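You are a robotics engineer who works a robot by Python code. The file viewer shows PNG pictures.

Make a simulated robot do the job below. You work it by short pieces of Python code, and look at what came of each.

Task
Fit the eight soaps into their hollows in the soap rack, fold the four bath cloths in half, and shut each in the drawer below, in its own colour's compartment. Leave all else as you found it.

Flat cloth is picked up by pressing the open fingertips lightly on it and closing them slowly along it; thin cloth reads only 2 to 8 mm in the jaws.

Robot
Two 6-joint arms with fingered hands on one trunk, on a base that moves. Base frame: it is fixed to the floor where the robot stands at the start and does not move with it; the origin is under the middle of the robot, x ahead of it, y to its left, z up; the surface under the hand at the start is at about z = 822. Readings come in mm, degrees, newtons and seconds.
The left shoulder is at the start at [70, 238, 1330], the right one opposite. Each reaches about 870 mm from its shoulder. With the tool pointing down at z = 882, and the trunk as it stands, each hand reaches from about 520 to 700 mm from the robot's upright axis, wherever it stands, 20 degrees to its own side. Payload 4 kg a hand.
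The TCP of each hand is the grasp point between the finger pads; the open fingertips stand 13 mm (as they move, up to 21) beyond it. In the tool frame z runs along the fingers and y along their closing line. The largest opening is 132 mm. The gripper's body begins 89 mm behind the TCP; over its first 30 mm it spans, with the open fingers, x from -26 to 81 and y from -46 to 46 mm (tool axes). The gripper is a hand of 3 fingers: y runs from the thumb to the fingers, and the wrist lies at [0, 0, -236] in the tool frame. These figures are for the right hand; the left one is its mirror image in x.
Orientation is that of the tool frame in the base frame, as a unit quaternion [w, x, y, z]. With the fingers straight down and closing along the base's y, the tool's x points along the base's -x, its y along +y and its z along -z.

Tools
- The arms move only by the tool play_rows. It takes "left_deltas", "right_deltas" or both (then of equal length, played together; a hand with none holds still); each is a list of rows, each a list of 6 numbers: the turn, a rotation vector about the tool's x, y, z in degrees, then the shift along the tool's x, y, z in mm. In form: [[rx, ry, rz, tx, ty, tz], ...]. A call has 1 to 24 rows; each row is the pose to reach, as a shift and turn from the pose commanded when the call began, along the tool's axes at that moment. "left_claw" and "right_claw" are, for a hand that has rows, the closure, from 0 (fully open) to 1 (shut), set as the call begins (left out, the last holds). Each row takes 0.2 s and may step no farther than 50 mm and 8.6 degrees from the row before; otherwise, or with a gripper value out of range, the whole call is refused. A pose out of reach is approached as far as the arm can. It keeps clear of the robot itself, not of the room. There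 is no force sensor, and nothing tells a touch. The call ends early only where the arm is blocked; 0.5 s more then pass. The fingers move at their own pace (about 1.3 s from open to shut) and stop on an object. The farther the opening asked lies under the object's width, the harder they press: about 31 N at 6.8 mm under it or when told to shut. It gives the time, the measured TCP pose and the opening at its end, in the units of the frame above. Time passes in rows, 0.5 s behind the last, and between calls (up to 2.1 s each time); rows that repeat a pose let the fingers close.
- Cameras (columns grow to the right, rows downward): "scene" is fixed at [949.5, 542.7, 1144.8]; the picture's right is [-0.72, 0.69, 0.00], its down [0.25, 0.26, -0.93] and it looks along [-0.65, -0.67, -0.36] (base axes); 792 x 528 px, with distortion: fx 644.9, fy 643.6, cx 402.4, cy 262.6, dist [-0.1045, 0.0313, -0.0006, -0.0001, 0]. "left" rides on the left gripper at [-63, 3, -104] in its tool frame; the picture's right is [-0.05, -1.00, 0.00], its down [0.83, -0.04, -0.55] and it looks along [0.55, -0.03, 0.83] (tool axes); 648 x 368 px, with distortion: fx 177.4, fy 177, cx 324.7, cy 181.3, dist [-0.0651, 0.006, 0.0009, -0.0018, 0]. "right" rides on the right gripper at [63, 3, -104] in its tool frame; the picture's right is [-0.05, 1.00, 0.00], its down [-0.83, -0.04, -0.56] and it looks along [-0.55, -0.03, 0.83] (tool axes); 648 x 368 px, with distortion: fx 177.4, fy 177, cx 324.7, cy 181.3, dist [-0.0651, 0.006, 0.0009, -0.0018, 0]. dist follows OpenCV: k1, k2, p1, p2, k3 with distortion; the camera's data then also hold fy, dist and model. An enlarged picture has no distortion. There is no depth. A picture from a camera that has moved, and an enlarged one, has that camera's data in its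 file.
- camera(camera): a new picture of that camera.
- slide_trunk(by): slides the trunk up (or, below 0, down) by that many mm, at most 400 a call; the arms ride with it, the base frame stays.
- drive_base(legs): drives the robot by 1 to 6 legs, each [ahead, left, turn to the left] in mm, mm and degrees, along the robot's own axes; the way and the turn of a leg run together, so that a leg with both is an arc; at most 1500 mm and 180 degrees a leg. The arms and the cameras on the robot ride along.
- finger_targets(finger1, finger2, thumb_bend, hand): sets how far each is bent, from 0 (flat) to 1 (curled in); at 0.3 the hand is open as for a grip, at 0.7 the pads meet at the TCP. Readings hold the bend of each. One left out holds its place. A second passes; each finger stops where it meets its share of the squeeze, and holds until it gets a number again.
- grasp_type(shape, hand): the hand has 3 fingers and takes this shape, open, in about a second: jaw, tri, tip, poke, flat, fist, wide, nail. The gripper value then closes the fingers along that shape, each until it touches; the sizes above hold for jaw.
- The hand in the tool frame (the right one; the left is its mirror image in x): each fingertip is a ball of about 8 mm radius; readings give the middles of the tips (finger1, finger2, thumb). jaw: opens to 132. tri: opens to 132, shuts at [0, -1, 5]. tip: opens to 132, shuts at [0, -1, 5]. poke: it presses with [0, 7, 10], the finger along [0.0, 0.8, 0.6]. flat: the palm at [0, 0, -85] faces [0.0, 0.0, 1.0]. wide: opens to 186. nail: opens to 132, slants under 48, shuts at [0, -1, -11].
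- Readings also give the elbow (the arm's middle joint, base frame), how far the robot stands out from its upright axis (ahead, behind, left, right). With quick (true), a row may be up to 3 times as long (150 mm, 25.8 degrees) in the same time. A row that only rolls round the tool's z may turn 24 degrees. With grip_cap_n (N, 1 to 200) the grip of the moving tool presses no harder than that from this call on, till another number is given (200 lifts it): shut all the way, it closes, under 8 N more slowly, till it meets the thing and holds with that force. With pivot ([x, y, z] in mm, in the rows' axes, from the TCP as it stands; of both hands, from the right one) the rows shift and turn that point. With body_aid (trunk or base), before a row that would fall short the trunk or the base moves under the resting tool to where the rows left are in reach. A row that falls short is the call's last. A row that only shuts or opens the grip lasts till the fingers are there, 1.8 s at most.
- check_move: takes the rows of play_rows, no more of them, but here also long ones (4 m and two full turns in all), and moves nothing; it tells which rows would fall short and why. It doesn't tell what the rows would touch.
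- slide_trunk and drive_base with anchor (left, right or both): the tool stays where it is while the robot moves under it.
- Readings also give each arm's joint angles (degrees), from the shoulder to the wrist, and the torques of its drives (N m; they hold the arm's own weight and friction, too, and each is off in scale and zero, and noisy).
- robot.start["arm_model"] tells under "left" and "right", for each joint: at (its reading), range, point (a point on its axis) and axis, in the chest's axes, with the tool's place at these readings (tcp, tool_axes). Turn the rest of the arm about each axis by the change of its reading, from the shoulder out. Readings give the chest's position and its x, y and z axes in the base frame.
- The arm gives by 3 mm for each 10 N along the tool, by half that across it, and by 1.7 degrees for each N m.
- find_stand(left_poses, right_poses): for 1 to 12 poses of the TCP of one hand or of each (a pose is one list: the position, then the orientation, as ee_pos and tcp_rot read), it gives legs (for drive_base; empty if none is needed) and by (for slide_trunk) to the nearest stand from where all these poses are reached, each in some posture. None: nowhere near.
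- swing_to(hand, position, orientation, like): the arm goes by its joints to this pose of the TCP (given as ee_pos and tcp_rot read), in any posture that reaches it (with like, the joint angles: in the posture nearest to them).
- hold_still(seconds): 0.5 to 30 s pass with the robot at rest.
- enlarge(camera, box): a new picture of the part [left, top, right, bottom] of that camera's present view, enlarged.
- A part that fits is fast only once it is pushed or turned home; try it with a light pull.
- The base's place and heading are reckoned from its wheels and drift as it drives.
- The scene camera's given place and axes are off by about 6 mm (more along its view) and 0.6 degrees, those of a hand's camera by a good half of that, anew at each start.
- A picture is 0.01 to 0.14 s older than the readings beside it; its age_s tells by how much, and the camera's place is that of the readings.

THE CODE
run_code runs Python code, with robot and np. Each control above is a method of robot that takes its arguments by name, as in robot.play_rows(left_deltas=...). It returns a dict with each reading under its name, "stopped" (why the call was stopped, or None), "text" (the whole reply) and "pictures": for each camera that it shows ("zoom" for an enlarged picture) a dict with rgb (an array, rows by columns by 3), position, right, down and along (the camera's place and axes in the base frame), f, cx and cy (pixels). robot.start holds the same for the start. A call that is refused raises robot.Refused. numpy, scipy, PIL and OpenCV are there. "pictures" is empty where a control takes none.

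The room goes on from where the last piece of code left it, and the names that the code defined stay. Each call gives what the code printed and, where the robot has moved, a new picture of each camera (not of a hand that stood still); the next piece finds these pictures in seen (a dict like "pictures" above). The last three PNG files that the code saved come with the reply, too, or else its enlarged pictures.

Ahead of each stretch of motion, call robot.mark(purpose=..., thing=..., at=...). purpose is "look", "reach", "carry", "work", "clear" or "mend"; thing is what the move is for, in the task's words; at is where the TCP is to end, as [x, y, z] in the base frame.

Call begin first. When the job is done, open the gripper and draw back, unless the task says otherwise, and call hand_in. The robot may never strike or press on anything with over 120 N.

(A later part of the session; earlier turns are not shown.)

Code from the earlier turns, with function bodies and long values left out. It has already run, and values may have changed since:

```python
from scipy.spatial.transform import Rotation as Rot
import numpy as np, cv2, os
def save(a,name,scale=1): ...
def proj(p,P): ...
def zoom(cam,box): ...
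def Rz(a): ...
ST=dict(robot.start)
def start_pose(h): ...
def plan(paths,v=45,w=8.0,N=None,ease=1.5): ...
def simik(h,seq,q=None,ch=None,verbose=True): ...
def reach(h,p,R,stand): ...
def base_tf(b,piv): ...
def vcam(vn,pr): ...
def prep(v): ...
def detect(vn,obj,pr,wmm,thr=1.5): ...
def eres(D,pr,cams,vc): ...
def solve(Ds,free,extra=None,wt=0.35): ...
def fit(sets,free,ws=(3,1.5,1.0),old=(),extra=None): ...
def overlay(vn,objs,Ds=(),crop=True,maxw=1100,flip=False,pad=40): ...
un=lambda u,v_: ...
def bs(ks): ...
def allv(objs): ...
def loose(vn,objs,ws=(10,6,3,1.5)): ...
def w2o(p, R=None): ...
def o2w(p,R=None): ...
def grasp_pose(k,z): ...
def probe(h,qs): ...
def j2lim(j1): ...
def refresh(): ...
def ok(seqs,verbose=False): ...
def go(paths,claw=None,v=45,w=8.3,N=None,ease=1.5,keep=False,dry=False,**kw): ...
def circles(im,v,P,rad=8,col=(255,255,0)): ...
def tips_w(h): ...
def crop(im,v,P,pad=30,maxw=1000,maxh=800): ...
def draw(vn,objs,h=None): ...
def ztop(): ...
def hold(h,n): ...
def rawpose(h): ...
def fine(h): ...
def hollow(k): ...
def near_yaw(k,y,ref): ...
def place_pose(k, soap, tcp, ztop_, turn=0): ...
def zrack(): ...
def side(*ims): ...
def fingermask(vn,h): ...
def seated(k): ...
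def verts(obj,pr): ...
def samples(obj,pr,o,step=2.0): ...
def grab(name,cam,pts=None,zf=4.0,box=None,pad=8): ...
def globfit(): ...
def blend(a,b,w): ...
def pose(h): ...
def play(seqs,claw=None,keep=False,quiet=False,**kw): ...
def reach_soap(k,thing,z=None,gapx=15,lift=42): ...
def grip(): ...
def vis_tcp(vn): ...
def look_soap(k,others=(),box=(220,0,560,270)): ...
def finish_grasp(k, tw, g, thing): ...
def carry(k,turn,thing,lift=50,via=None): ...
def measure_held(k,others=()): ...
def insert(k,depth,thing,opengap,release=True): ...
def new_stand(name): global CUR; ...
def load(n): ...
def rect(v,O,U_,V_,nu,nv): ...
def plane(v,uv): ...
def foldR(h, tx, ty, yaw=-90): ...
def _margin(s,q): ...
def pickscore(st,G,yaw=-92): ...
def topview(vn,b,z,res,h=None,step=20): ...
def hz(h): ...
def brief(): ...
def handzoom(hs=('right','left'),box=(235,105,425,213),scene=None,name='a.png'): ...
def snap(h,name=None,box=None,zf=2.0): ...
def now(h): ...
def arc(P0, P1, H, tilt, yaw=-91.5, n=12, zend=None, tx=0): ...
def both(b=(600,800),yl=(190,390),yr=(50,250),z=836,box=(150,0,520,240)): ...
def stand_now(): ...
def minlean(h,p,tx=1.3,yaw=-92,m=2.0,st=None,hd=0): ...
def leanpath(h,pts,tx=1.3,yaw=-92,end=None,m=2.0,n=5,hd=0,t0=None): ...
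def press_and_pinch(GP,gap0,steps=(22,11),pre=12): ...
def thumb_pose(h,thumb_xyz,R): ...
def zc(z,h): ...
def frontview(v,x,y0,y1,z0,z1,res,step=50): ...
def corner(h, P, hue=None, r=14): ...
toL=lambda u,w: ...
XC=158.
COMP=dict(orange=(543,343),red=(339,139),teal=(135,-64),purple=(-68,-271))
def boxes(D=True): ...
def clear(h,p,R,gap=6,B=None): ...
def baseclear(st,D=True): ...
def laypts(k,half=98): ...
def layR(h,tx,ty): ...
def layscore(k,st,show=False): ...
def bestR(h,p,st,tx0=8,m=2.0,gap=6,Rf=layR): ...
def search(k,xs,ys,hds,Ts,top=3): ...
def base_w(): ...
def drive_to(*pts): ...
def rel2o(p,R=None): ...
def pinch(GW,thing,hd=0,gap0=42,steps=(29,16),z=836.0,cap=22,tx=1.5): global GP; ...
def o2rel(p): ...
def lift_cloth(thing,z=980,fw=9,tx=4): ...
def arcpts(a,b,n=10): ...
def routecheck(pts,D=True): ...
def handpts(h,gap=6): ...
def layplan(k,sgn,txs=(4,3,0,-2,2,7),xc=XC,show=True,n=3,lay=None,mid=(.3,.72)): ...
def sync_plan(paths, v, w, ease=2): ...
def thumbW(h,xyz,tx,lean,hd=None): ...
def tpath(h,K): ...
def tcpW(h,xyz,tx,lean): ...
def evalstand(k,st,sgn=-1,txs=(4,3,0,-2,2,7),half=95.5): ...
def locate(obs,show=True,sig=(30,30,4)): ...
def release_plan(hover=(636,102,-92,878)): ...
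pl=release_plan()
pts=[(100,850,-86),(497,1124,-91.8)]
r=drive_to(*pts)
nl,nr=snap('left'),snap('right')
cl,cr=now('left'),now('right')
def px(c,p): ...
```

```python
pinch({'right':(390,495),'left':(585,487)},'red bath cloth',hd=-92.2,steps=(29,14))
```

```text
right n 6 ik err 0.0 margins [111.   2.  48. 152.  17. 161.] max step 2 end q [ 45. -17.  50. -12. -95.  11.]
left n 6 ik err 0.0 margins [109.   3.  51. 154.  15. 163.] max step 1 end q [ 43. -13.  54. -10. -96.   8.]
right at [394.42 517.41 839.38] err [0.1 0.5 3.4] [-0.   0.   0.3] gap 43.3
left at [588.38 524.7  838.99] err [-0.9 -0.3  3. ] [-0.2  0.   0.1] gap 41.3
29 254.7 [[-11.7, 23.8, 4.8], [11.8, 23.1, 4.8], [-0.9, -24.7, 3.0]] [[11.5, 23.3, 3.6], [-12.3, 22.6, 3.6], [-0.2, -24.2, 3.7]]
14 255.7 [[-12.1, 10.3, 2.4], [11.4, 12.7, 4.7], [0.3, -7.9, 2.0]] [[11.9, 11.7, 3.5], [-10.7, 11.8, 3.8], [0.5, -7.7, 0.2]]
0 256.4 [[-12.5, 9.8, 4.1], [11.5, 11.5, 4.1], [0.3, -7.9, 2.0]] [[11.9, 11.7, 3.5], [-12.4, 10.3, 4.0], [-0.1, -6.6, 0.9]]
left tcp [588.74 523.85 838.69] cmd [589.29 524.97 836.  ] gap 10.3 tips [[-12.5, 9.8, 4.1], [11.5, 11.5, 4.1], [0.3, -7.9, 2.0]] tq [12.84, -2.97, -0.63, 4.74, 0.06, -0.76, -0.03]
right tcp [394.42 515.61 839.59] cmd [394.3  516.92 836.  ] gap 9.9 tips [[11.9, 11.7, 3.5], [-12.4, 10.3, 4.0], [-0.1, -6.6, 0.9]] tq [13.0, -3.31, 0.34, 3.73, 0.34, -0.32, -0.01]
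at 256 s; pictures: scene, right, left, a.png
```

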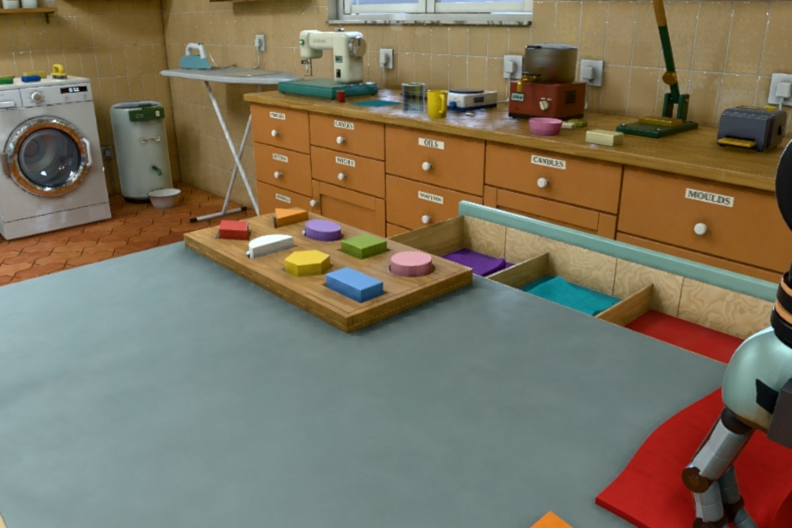

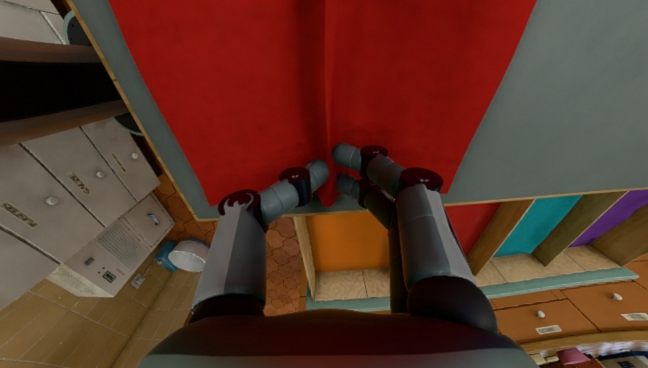

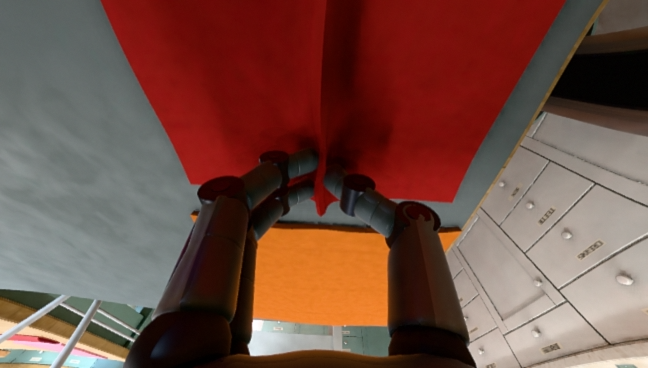

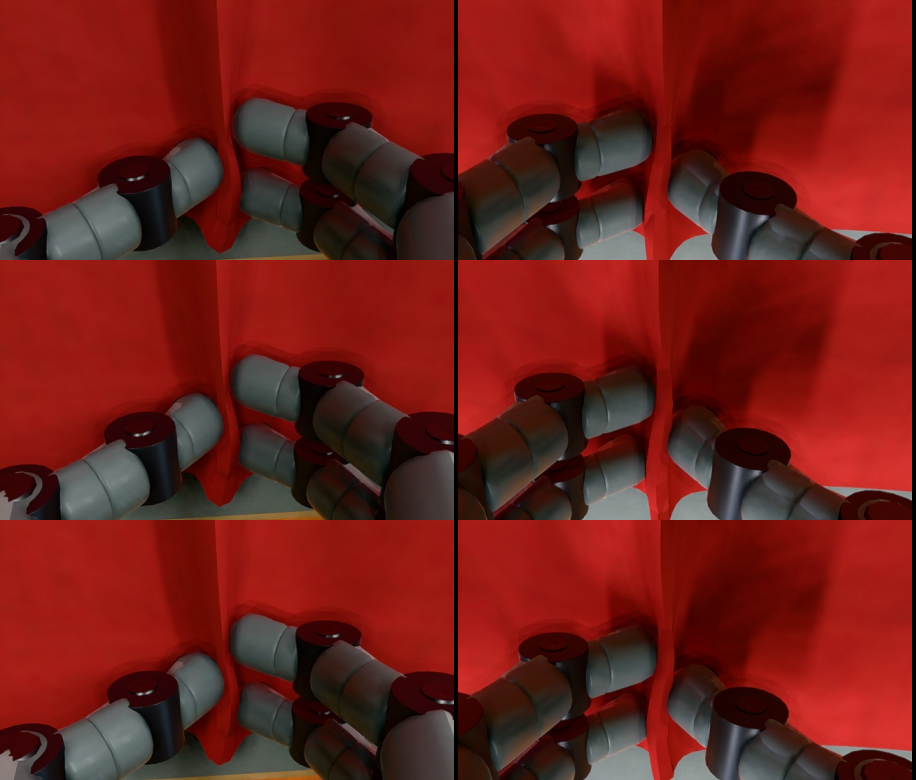

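```python
r=lift_cloth('red bath cloth',fw=19); brief()
def evalstand(k,st,sgn=-1,txs=(4,2,-2,-3,3,9),half=97.5,lay=[(36,900),(30,858),(36,815),(65,775),(110,736),(140,719)],xc=XC):
    hd=90*sgn-0.65; y0=COMP[k][1] if sgn>0 else COMP[k][0]; out=[]
    for h in('left','right'):
        sx=(1 if h=='right' else -1)*sgn; T=[]
        for (u,z),tx in zip(lay,txs):
            q=np.array([xc,y0+sgn*u,z])+Rz(-0.65)@[sx*half,0,0]
            for t in np.arange(0,45,1.):
                R=Rz(hd)@foldR(h,tx,t,-90)
                if reach(h,q,R,(*st,-65))[1]>1.8: break
            else: t=-1
            T.append(int(t))
        out.append(T)
    print(st,np.round(baseclear(st)),out)
for st in [(95,815,-85),(90,822,-84.5),(90,830,-84.5),(100,830,-85.5),(80,825,-83.5)]: evalstand('red',st,xc=153)
routecheck([(125,935,-87),(88,824,-84.5)])
```

```text
right n 10 ik err 0.0 margins [111.   2.  49. 152.   6. 161.] max step 2 end q [  56.  -17.   57.  -11. -109.   10.]
left n 10 ik err 0.0 margins [110.   3.  52. 154.   4. 164.] max step 2 end q [  55.  -14.   60.  -10. -111.    8.]
right at [396.3  490.62 981.04] err [0.8 0.3 1. ] [ 0.1  0.3 -0.2] gap 9.5
left at [589.16 499.03 979.29] err [-1.3  0.6 -0.7] [ 0.4 -0.   0.1] gap 9.7
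left tcp [589.16 499.03 979.29] cmd [589.83 498.71 979.65] gap 9.7 tips [[-12.3, 8.8, 3.4], [11.5, 11.5, 4.1], [-0.3, -6.5, 1.7]] tq [17.35, -2.06, -0.49, 6.37, -0.16, 0.05, -0.13]
right tcp [396.3  490.62 981.04] cmd [395.9  490.49 980.52] gap 9.5 tips [[11.4, 9.7, 4.1], [-12.4, 10.3, 4.0], [-0.1, -6.6, 0.9]] tq [18.09, -2.91, 0.26, 4.8, 0.03, 0.08, 0.02]
(95, 815, -85) [ 19. 281.] [[29, 20, 17, 12, 4, 1], [28, 27, 24, 18, 11, 6]]
(90, 822, -84.5) [ 26. 290.] [[28, 19, 16, 10, 2, 0], [28, 27, 23, 17, 9, 2]]
(90, 830, -84.5) [ 30. 298.] [[26, 18, 15, 8, 0, 0], [27, 26, 22, 15, 4, 0]]
(100, 830, -85.5) [ 22. 291.] [[26, 19, 16, 9, 0, 0], [26, 26, 22, 15, 4, 0]]
(80, 825, -83.5) [ 35. 300.] [[27, 18, 15, 8, 0, 0], [28, 27, 23, 17, 8, 0]]
(125, 935, -87) least room: base 101 column 378
(88, 824, -84.5) least room: base 28 column 293
at 259 s; pictures: scene, right, left
```

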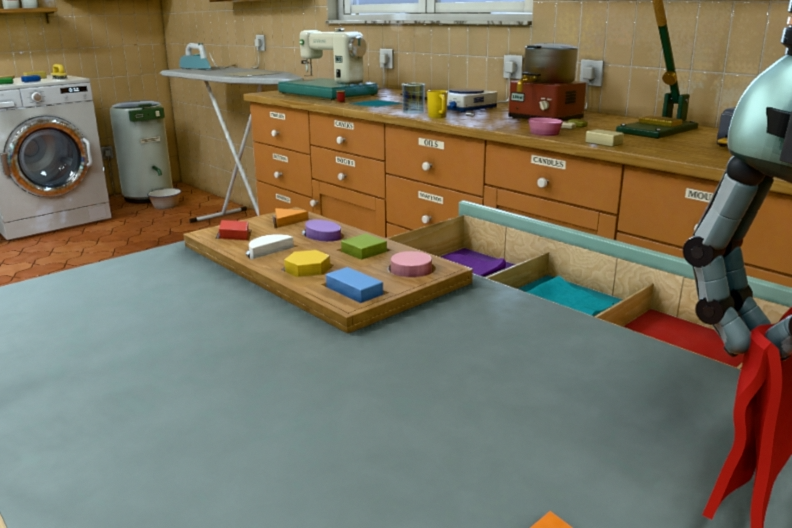

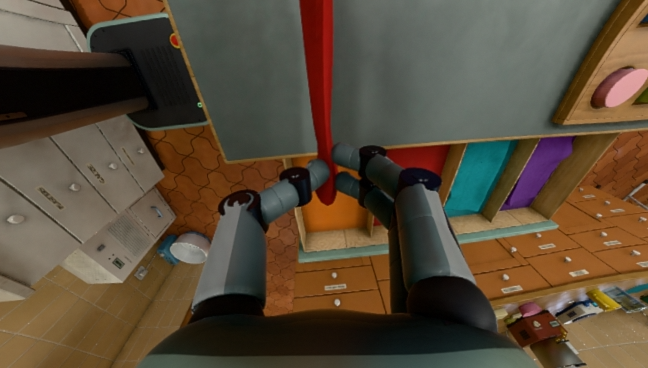

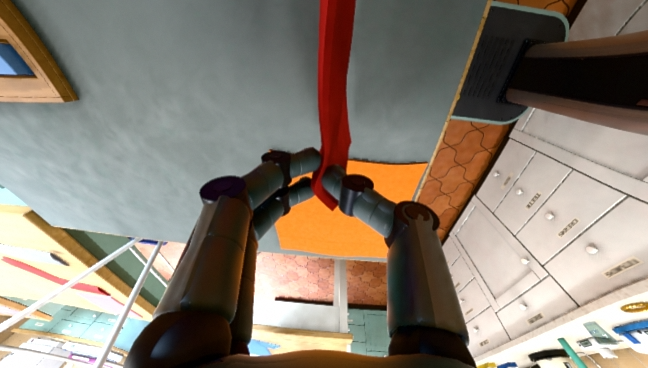

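```python
pts=[(125,940,-87),(84,832,-84.2)]; routecheck(pts)
robot.mark(purpose='carry',thing='red bath cloth',at=w2o((56,200,720)).tolist())
r=drive_to(*pts); print(r['stopped']); brief()
nl,nr=snap('left'),snap('right')
save(side(topview(nl,(-60,420,80,560),738,.8,step=40),topview(nr,(-60,420,80,560),738,.8,step=40)),'a.png')
```

```text
(125, 940, -87) least room: base 106 column 383
(84, 832, -84.2) least room: base 36 column 303
legs [[170.7, -374.5, 5.11], [104.5, -49.2, 2.8]]
base now [ 86.68 834.74 -83.21] aim [ 84.  832.  -84.2]
None
left tcp [300.53 210.48 979.15] cmd [300.53 210.48 979.15] gap 9.2 tips [[-12.3, 8.8, 3.4], [11.5, 11.5, 4.1], [-0.3, -8.5, 0.8]] tq [17.22, -3.12, -0.26, 6.68, -0.22, -0.05, -0.1]
right tcp [110.93 173.51 980.69] cmd [110.93 173.51 980.69] gap 8.0 tips [[11.4, 9.7, 4.1], [-12.4, 11.0, 5.2], [-0.1, -6.6, 0.9]] tq [17.61, -2.98, 0.11, 5.29, -0.08, -0.01, -0.04]
at 266 s; pictures: scene, right, left, a.png
```

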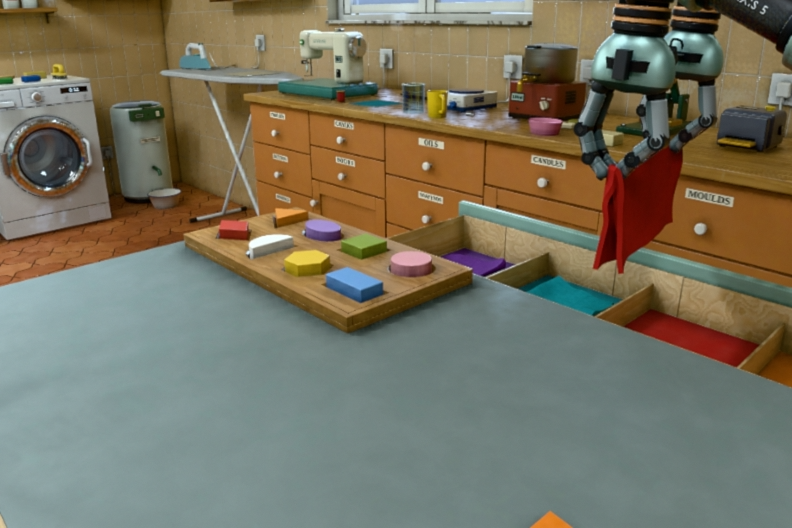

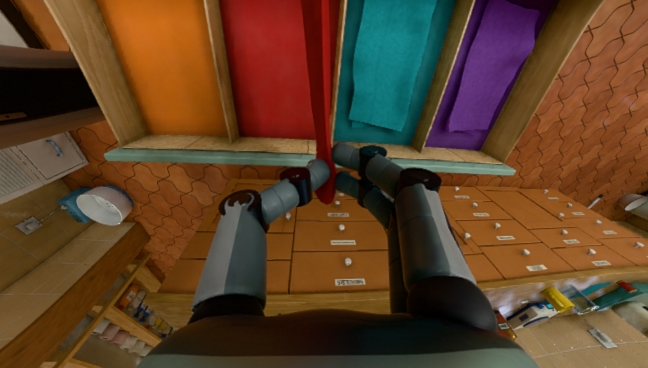

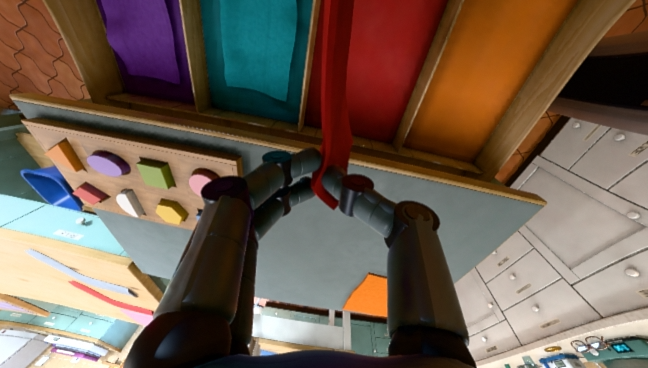

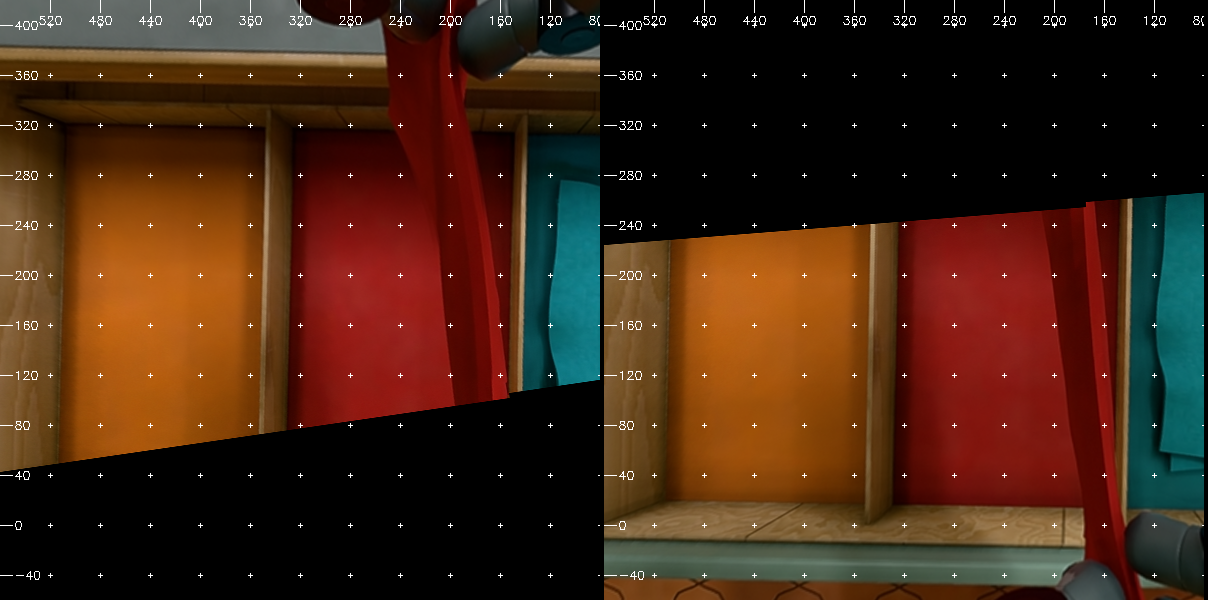

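```python
cl,cr=now('left'),now('right')
locate([('left',px(cl,(333,345,738)),(323,339.1,738)),('right',px(cr,(2,349,738)),(-8,342.9,738)),('left',px(cl,(329,141,738)),(323,135.1,738))])
st=stand_now()
def leans(k,u,z,tx,xc=153,half=97.5):
    T=[]
    for h,sx in(('left',1),('right',-1)):
        q=np.array([xc,COMP[k][0]-u,z])+Rz(-0.65)@[sx*half,0,0]
        for t in np.arange(0,45,1.):
            if reach(h,*w2o(q,Rz(-90.65)@foldR(h,tx,t,-90)),st)[1]>1.8: break
        else: t=-1
        T.append(int(t))
    return T
for u,z in [(75,905),(46,858),(38,815),(65,775),(110,736),(138,719)]: print(u,z,[(tx,leans('red',u,z,tx)) for tx in(8,4,0,-4,-8,-12,-16,-20)])
```

```text
drift [10.79 -2.58 -4.37] res px [-0.1 -0.5 -0.4  0.5 -0.4  0.8] base [ 74.89 828.02 -82.87]
75 905 [(8, [15, 25]), (4, [12, 22]), (0, [19, 20]), (-4, [26, 26]), (-8, [31, 30]), (-12, [34, 34]), (-16, [34, 37]), (-20, [25, 41])]
46 858 [(8, [18, 28]), (4, [17, 26]), (0, [15, 24]), (-4, [12, 21]), (-8, [21, 20]), (-12, [27, 26]), (-16, [30, 30]), (-20, [28, 34])]
38 815 [(8, [18, 28]), (4, [17, 26]), (0, [15, 24]), (-4, [14, 21]), (-8, [10, 19]), (-12, [7, 15]), (-16, [4, 10]), (-20, [0, 8])]
65 775 [(8, [15, 24]), (4, [13, 21]), (0, [10, 18]), (-4, [6, 15]), (-8, [3, 10]), (-12, [0, 0]), (-16, [-1, 0]), (-20, [-1, 0])]
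110 736 [(8, [4, 14]), (4, [0, 8]), (0, [0, 0]), (-4, [-1, 0]), (-8, [-1, 5]), (-12, [-1, -1]), (-16, [-1, -1]), (-20, [-1, -1])]
138 719 [(8, [-1, 0]), (4, [-1, 0]), (0, [-1, 8]), (-4, [-1, -1]), (-8, [-1, -1]), (-12, [-1, -1]), (-16, [-1, -1]), (-20, [-1, -1])]
at 266 s; pictures: none, as the robot has not moved
```

```python
LAY3=[(88,905),(56,858),(36,818),(62,775),(105,736),(133,719)]
paths=layplan('red',-1,txs=(3,-4,-13,-9,2,11),lay=LAY3,xc=151,mid=(.45,.55)); pl=sync_plan(paths,21,6); print(len(pl['left']))
robot.mark(purpose='carry',thing='red bath cloth',at=paths['right'][-1][0].tolist())
r=play(pl,keep=True); print(r['stopped']); print([o2w(*pose(h))[0] for h in('left','right')])
nl,nr=snap('left'),snap('right')
save(side(topview(nl,(-20,340,115,365),703,.5),topview(nr,(-20,340,115,365),703,.5)),'a.png'); save(zoom('scene',(590,260,790,393))['rgb'],'b.png')
```

```text
left lean [0.0, 0.0, 0.0, 2.0, 5.0, 8.0, 11.0, 11.0, 11.0, 11.0, 10.0, 9.0, 8.0, 6.0, 5.0, 3.0, 2.0, 1.0, 0.0, 0.0, 0.0, 0.0] 
   room [143, 131, 120, 112, 104, 98, 87, 78, 71, 66, 62, 60, 59, 54, 51, 52, 42, 30, 23, 17, 11]
right lean [0.0, 0.0, 2.0, 5.0, 9.0, 14.0, 18.0, 18.0, 19.0, 19.0, 18.0, 16.0, 14.0, 13.0, 11.0, 9.0, 8.0, 7.0, 6.0, 7.0, 7.0, 8.0] 
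   room [172, 158, 144, 131, 119, 107, 93, 79, 67, 58, 50, 43, 38, 35, 32, 31, 29, 28, 23, 17, 11]
left n 20 ik err 0.0 margins [101.   2.  33. 153.   4. 166.] max step 7 end q [ 41. -13.  35. -11. -66.   4.]
right n 20 ik err 0.0 margins [ 92.   1.  50. 151.   3. 156.] max step 7 end q [ 31. -13.  52.  -6. -71.  15.]
20
left at [284.46 224.07 719.02] err [0.7 1.6 0. ] [ 0.1  0.1 -0.1] gap 8.5
right at [ 91.25 210.21 719.97] err [0.2 0.3 1. ] [ 0.2 -0.2 -0. ] gap 7.6
None
[array([248.37, 206.45, 719.02]), array([ 54.65, 207.37, 719.97])]
at 271 s; pictures: scene, right, left, a.png, b.png
```

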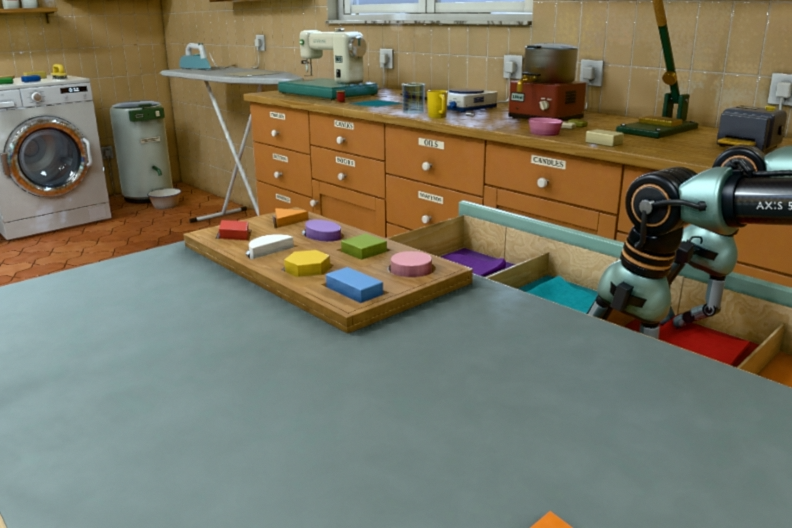

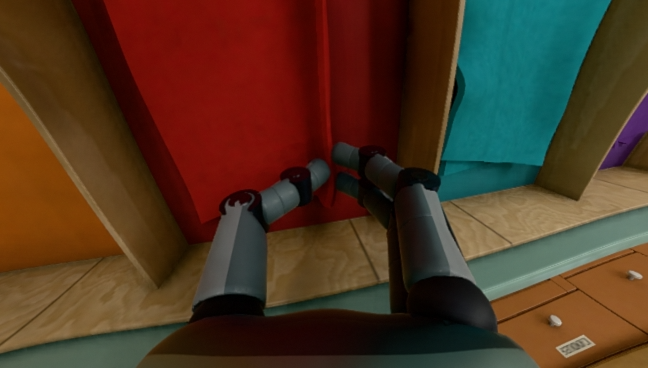

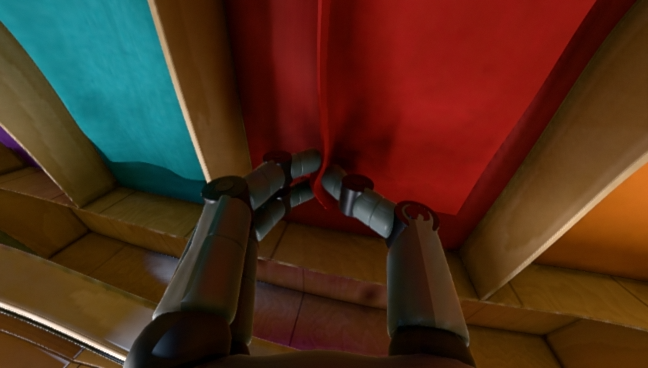

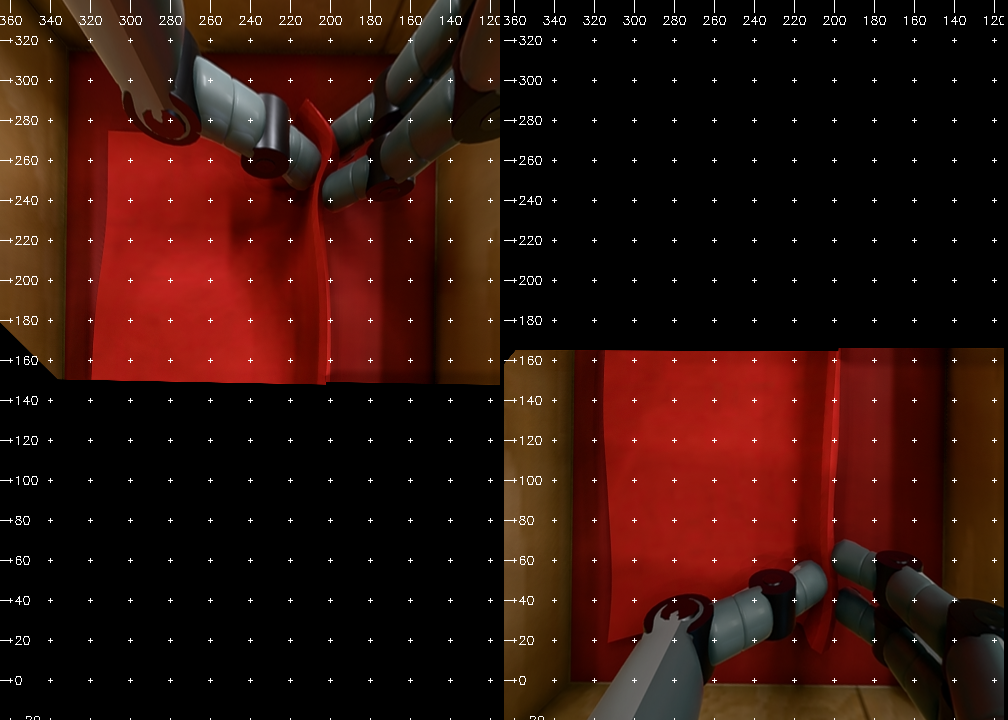

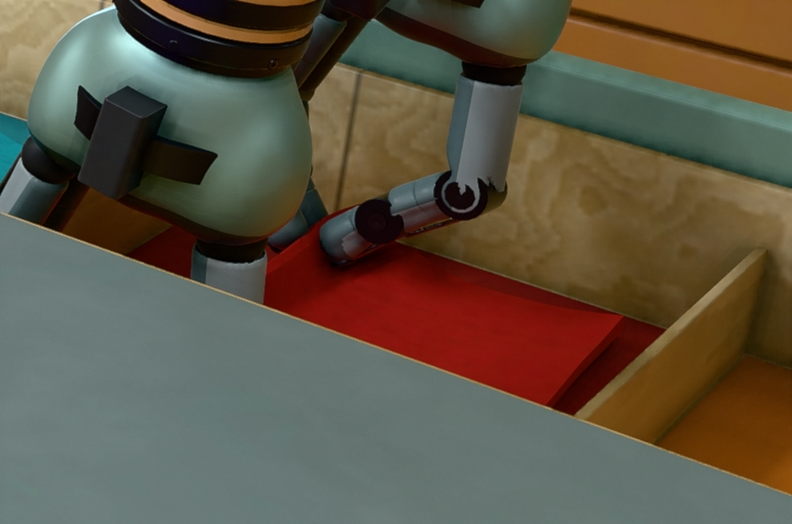

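```python
pl=release_plan()
robot.mark(purpose='clear',thing='red bath cloth',at=pl['right'][-1][0].tolist())
r=play(pl,claw={h:1-28/132 for h in pl}); print(r['stopped'])
nl,nr=snap('left'),snap('right')
save(side(topview(nl,(-20,340,115,365),705,.5),topview(nr,(-20,340,115,365),705,.5)),'a.png'); save(zoom('scene',(590,260,790,393))['rgb'],'b.png')
routecheck([(130,950,-86),(783,1126,-92)])
```

```text
left lean [np.float64(2.0), np.float64(6.0), np.float64(6.0), np.float64(4.0), np.float64(0.0)] room [16, 33, 54, 59, 73]
right lean [np.float64(2.0), np.float64(4.0), np.float64(3.0), np.float64(0.0), np.float64(0.0)] room [16, 27, 40, 62, 92]
left n 10 ik err 0.0 margins [103.   2.  34. 153.  14. 163.] max step 6 end q [  47.  -14.   55.  -10. -101.    9.]
right n 10 ik err 0.0 margins [ 96.   2.  50. 153.  15. 157.] max step 5 end q [  48.  -16.   52.  -11. -100.   10.]
[719, 725, 738, 758, 785, 811, 838, 858, 871, 878]
left at [289.99 226.28 879.01] err [-0.9 -1.5  1. ] [-0.1  0.1  0.2] gap 28.7
right at [102.11 188.91 879.27] err [ 1.4 -0.2  1.3] [-0.1 -0.3  0.1] gap 26.8
None
(130, 950, -86) least room: base 44 column 314
(783, 1126, -92) least room: base 101 column 400
at 274 s; pictures: scene, right, left, a.png, b.png
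```

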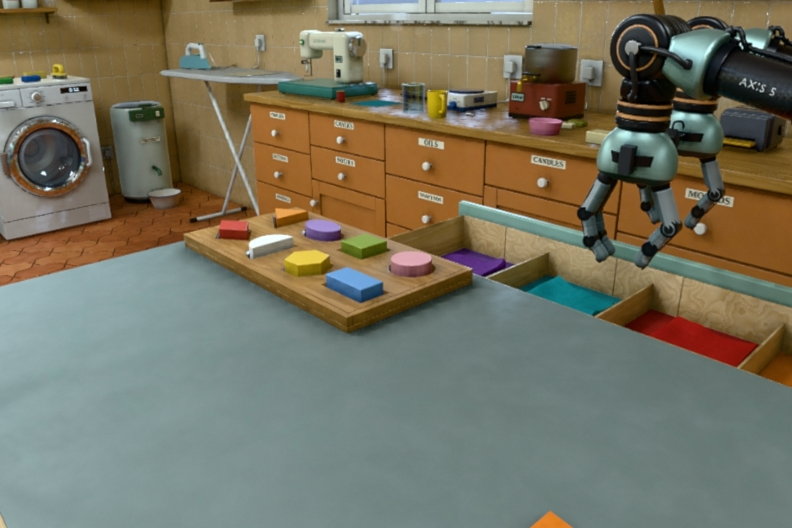

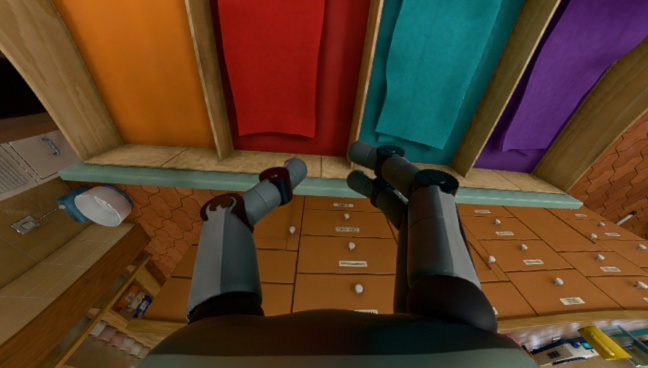

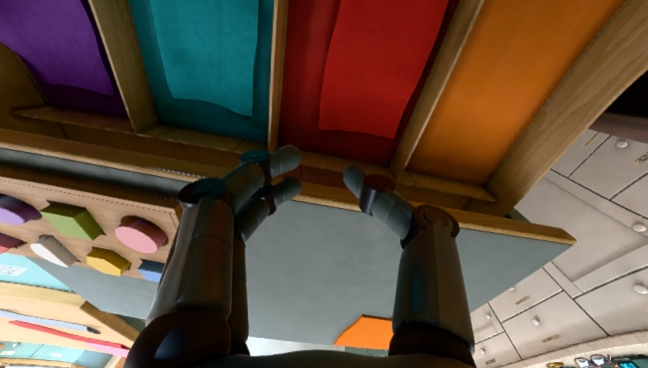

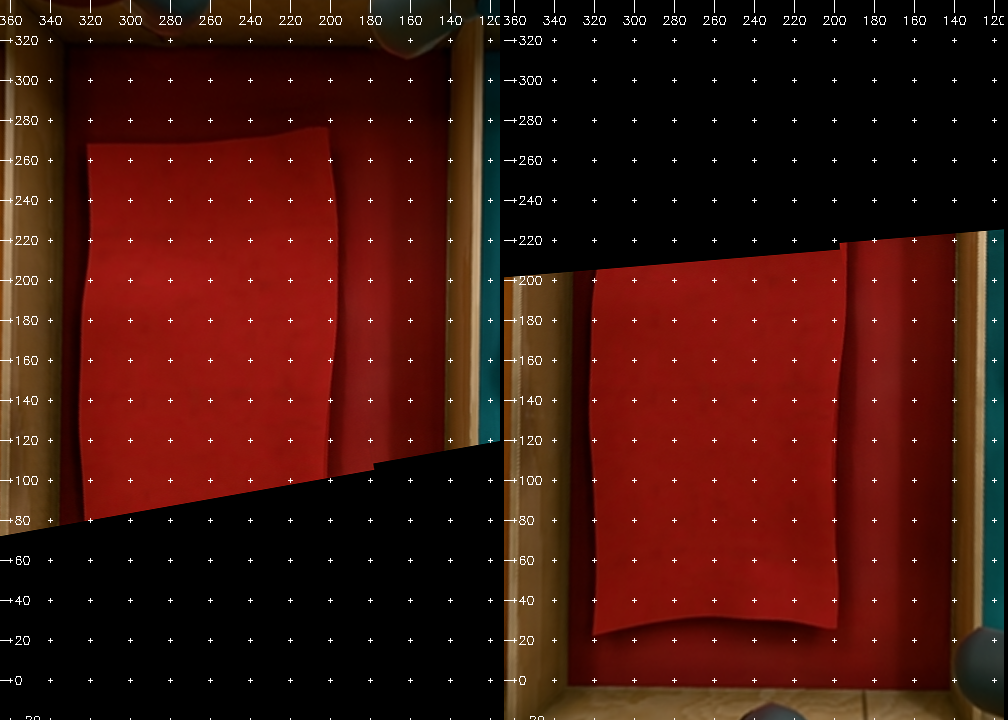

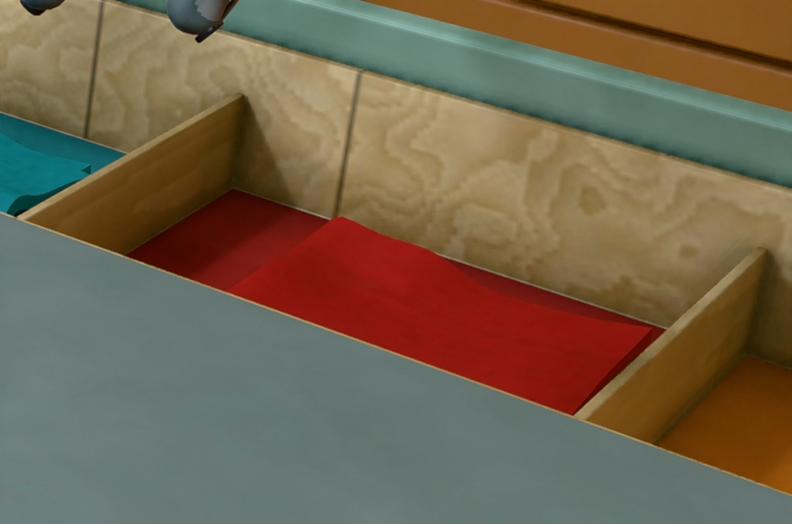

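```python
robot.mark(purpose='reach',thing='orange bath cloth',at=w2o((670,490,878)).tolist())
r=drive_to((130,950,-86),(781,1124,-92)); print(r['stopped'])
nl,nr=snap('left'),snap('right')
save(np.concatenate([topview(nl,(780,950,330,650),827.4,.3,'left'),topview(nr,(600,770,330,650),827.4,.3,'right')]),'a.png')
```

```text
legs [[-116.0, 66.7, -3.13], [-162.7, 654.2, -6.0]]
base now [ 781.39 1114.48  -92.37] aim [ 781. 1124.  -92.]
None
at 279 s; pictures: scene, right, left, a.png
```

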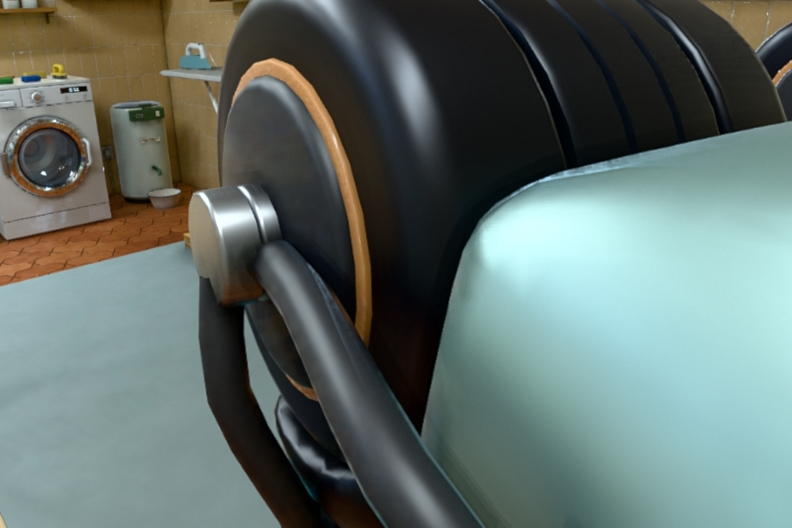

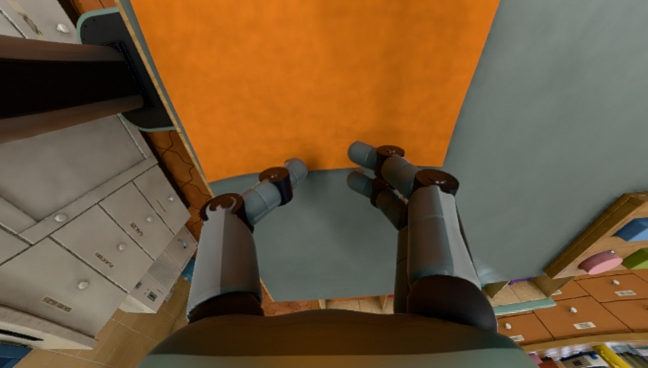

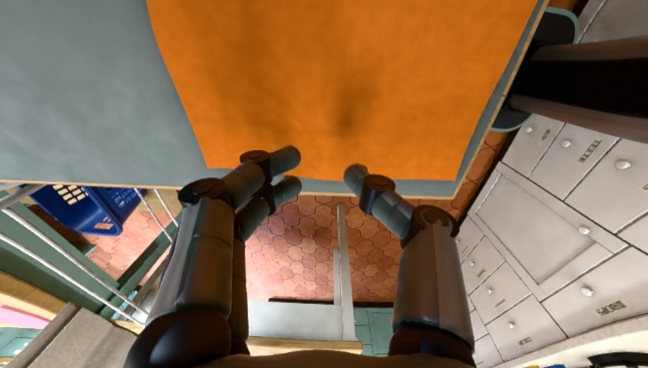

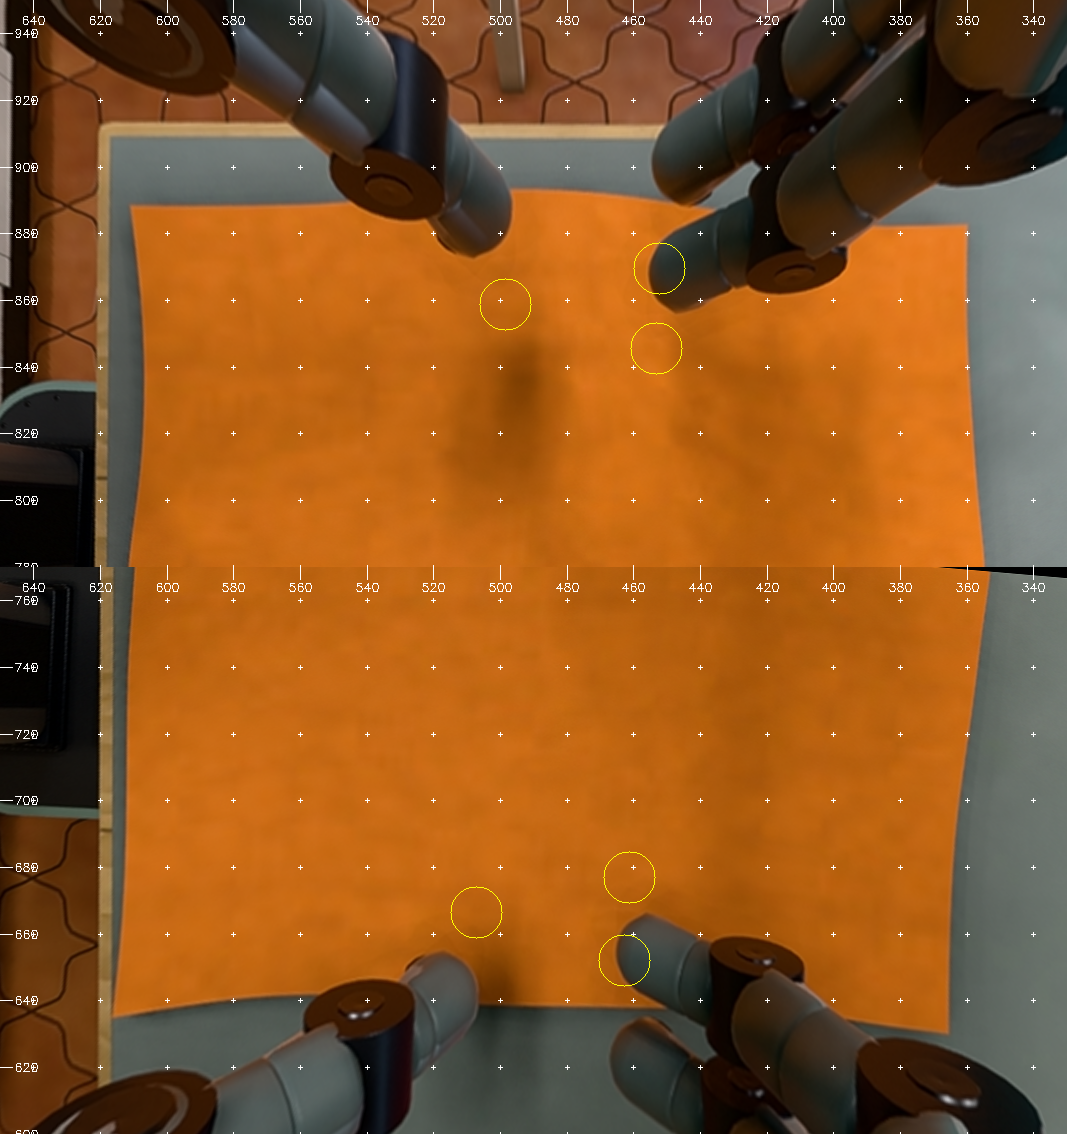

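```python
pinch({'right':(668,492),'left':(863,486.5)},'orange bath cloth',hd=-91.7,steps=(29,14))
```

```text
right n 6 ik err 0.0 margins [111.   2.  47. 152.  16. 162.] max step 1 end q [ 45. -16.  49. -12. -94.  10.]
left n 6 ik err 0.0 margins [109.   2.  52. 154.  14. 163.] max step 1 end q [ 43. -14.  54. -10. -96.   9.]
right at [683.26 540.71 839.1 ] err [ 2.1 -0.1  3.1] [-0.  -0.1 -0.1] gap 41.2
left at [877.44 550.86 839.63] err [1.5 0.7 3.6] [-0.2  0.1  0.1] gap 42.3
29 281.5 [[-11.6, 26.0, 5.6], [12.4, 24.9, 5.6], [0.0, -27.6, 3.9]] [[11.9, 23.9, 5.2], [-11.3, 24.4, 4.6], [0.0, -25.6, 3.8]]
14 282.7 [[-12.8, 9.8, 2.7], [12.3, 11.3, 3.7], [-0.4, -9.4, 1.3]] [[11.7, 10.2, 3.1], [-12.4, 9.2, 4.3], [0.2, -10.3, 1.7]]
0 283.6 [[-11.2, 9.0, 3.8], [11.6, 10.1, 3.2], [-0.4, -9.4, 1.3]] [[12.3, 10.5, 3.8], [-12.4, 9.2, 4.3], [0.7, -9.1, 0.6]]
left tcp [878.24 550.11 837.96] cmd [875.96 550.17 836.  ] gap 9.6 tips [[-11.2, 9.0, 3.8], [11.6, 10.1, 3.2], [-0.4, -9.4, 1.3]] tq [12.79, -3.59, -0.23, 4.44, 0.04, -0.66, -0.06]
right tcp [682.37 540.08 837.47] cmd [681.11 540.78 836.  ] gap 10.3 tips [[12.3, 10.5, 3.8], [-12.4, 9.2, 4.3], [0.7, -9.1, 0.6]] tq [13.17, -3.1, 0.24, 4.0, 0.16, -0.41, -0.04]
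at 284 s; pictures: scene, right, left, a.png
```

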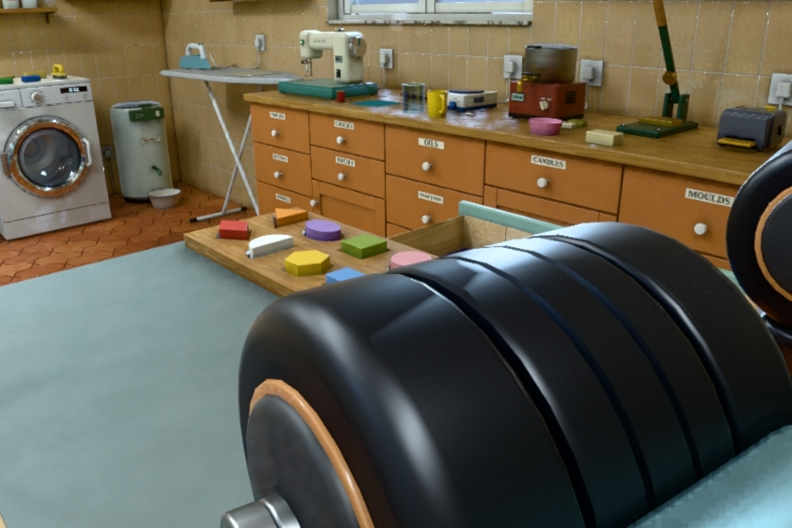

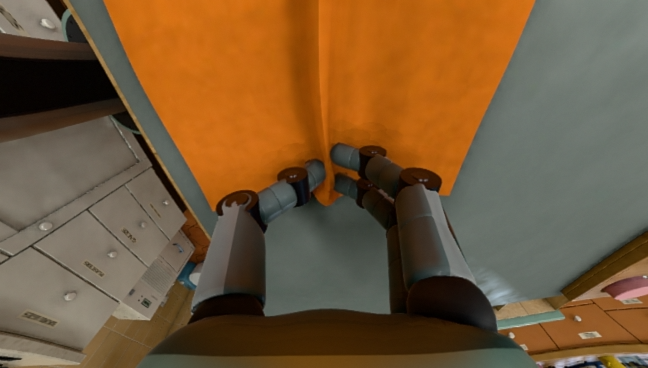

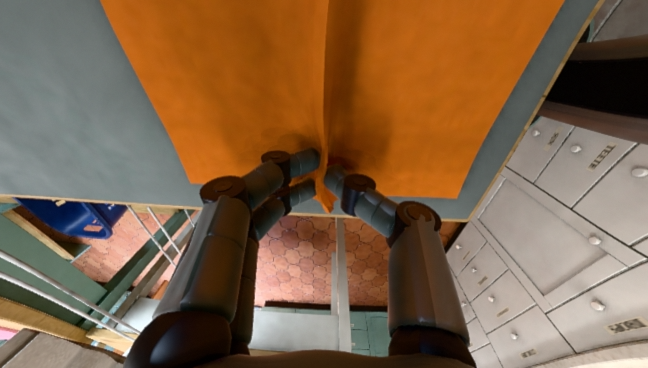

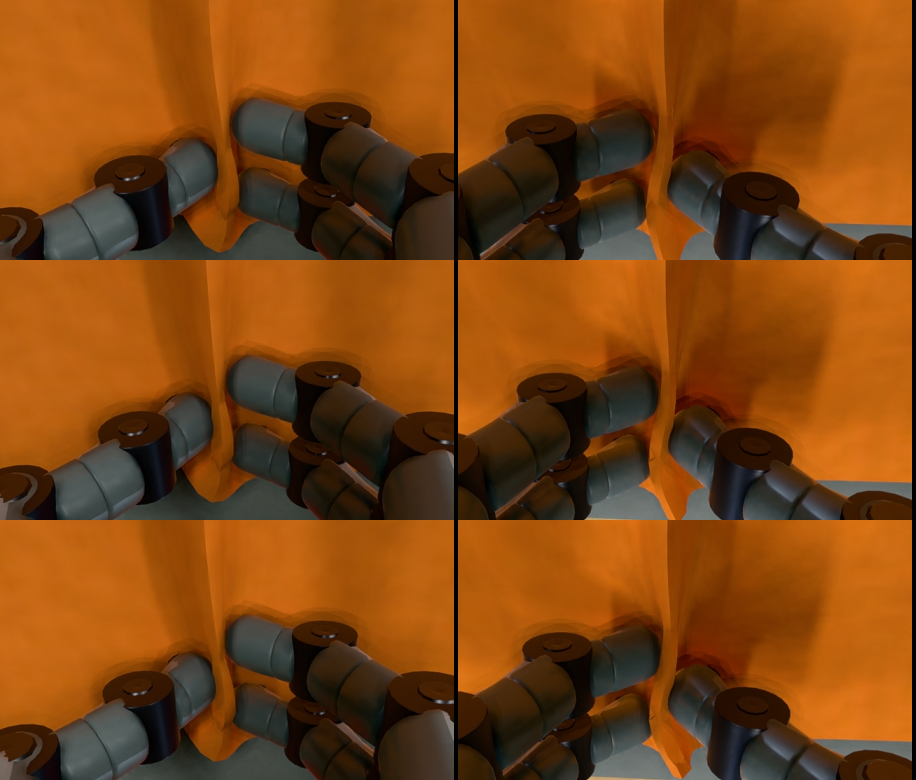

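```python
r=lift_cloth('orange bath cloth',fw=19); brief()
save(side(now('right')['rgb'],now('left')['rgb']),'b.png')
assert 5<ST['left_finger_gap']<12 and 5<ST['right_finger_gap']<12
pts=[(150,1028,-90.6)]; routecheck(pts)
robot.mark(purpose='carry',thing='orange bath cloth',at=w2o((56,405,720)).tolist())
r=drive_to(*pts); print(r['stopped']); brief()
nl,nr=snap('left'),snap('right')
save(side(topview(nl,(-60,420,100,580),738,.8,step=40),topview(nr,(-60,420,100,580),738,.8,step=40)),'a.png')
```

```text
right n 10 ik err 0.0 margins [112.   3.  48. 152.   6. 162.] max step 2 end q [  56.  -17.   56.  -11. -109.    9.]
left n 10 ik err 0.0 margins [109.   2.  52. 153.   4. 163.] max step 2 end q [  54.  -15.   60.  -10. -111.    9.]
right at [684.64 514.66 979.42] err [ 2.6  0.5 -0.6] [ 0.1  0.1 -0. ] gap 10.2
left at [878.58 525.18 979.89] err [ 1.7  1.6 -0.1] [0.3 0.  0.1] gap 9.1
left tcp [878.58 525.18 979.89] cmd [877.73 524.38 979.95] gap 9.1 tips [[-12.2, 8.9, 3.8], [11.6, 10.1, 3.2], [0.0, -7.4, 1.3]] tq [17.47, -2.43, -0.46, 6.26, -0.05, -0.03, -0.12]
right tcp [684.64 514.66 979.42] cmd [683.34 514.43 979.71] gap 10.2 tips [[12.3, 10.5, 3.8], [-12.0, 8.4, 3.8], [0.7, -9.1, 0.6]] tq [17.53, -2.22, -0.05, 5.04, 0.04, 0.11, 0.0]
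(150, 1028, -90.6) least room: base 120 column 456
legs [[102.9, -629.2, 1.77]]
base now [ 163.18 1031.68  -91.07] aim [ 150.  1028.   -90.6]
None
left tcp [284.09 395.9  979.36] cmd [284.09 395.9  979.36] gap 9.1 tips [[-12.2, 8.9, 3.8], [11.6, 10.1, 3.2], [0.0, -7.4, 1.3]] tq [17.92, -2.5, -0.43, 6.4, -0.17, 0.05, -0.07]
right tcp [ 90.81 381.18 980.1 ] cmd [ 90.81 381.18 980.1 ] gap 10.2 tips [[12.3, 10.5, 3.8], [-12.0, 8.4, 3.8], [0.7, -9.1, 0.6]] tq [18.14, -2.19, 0.09, 5.2, 0.04, 0.03, 0.04]
at 291 s; pictures: scene, right, left, b.png, a.png
```

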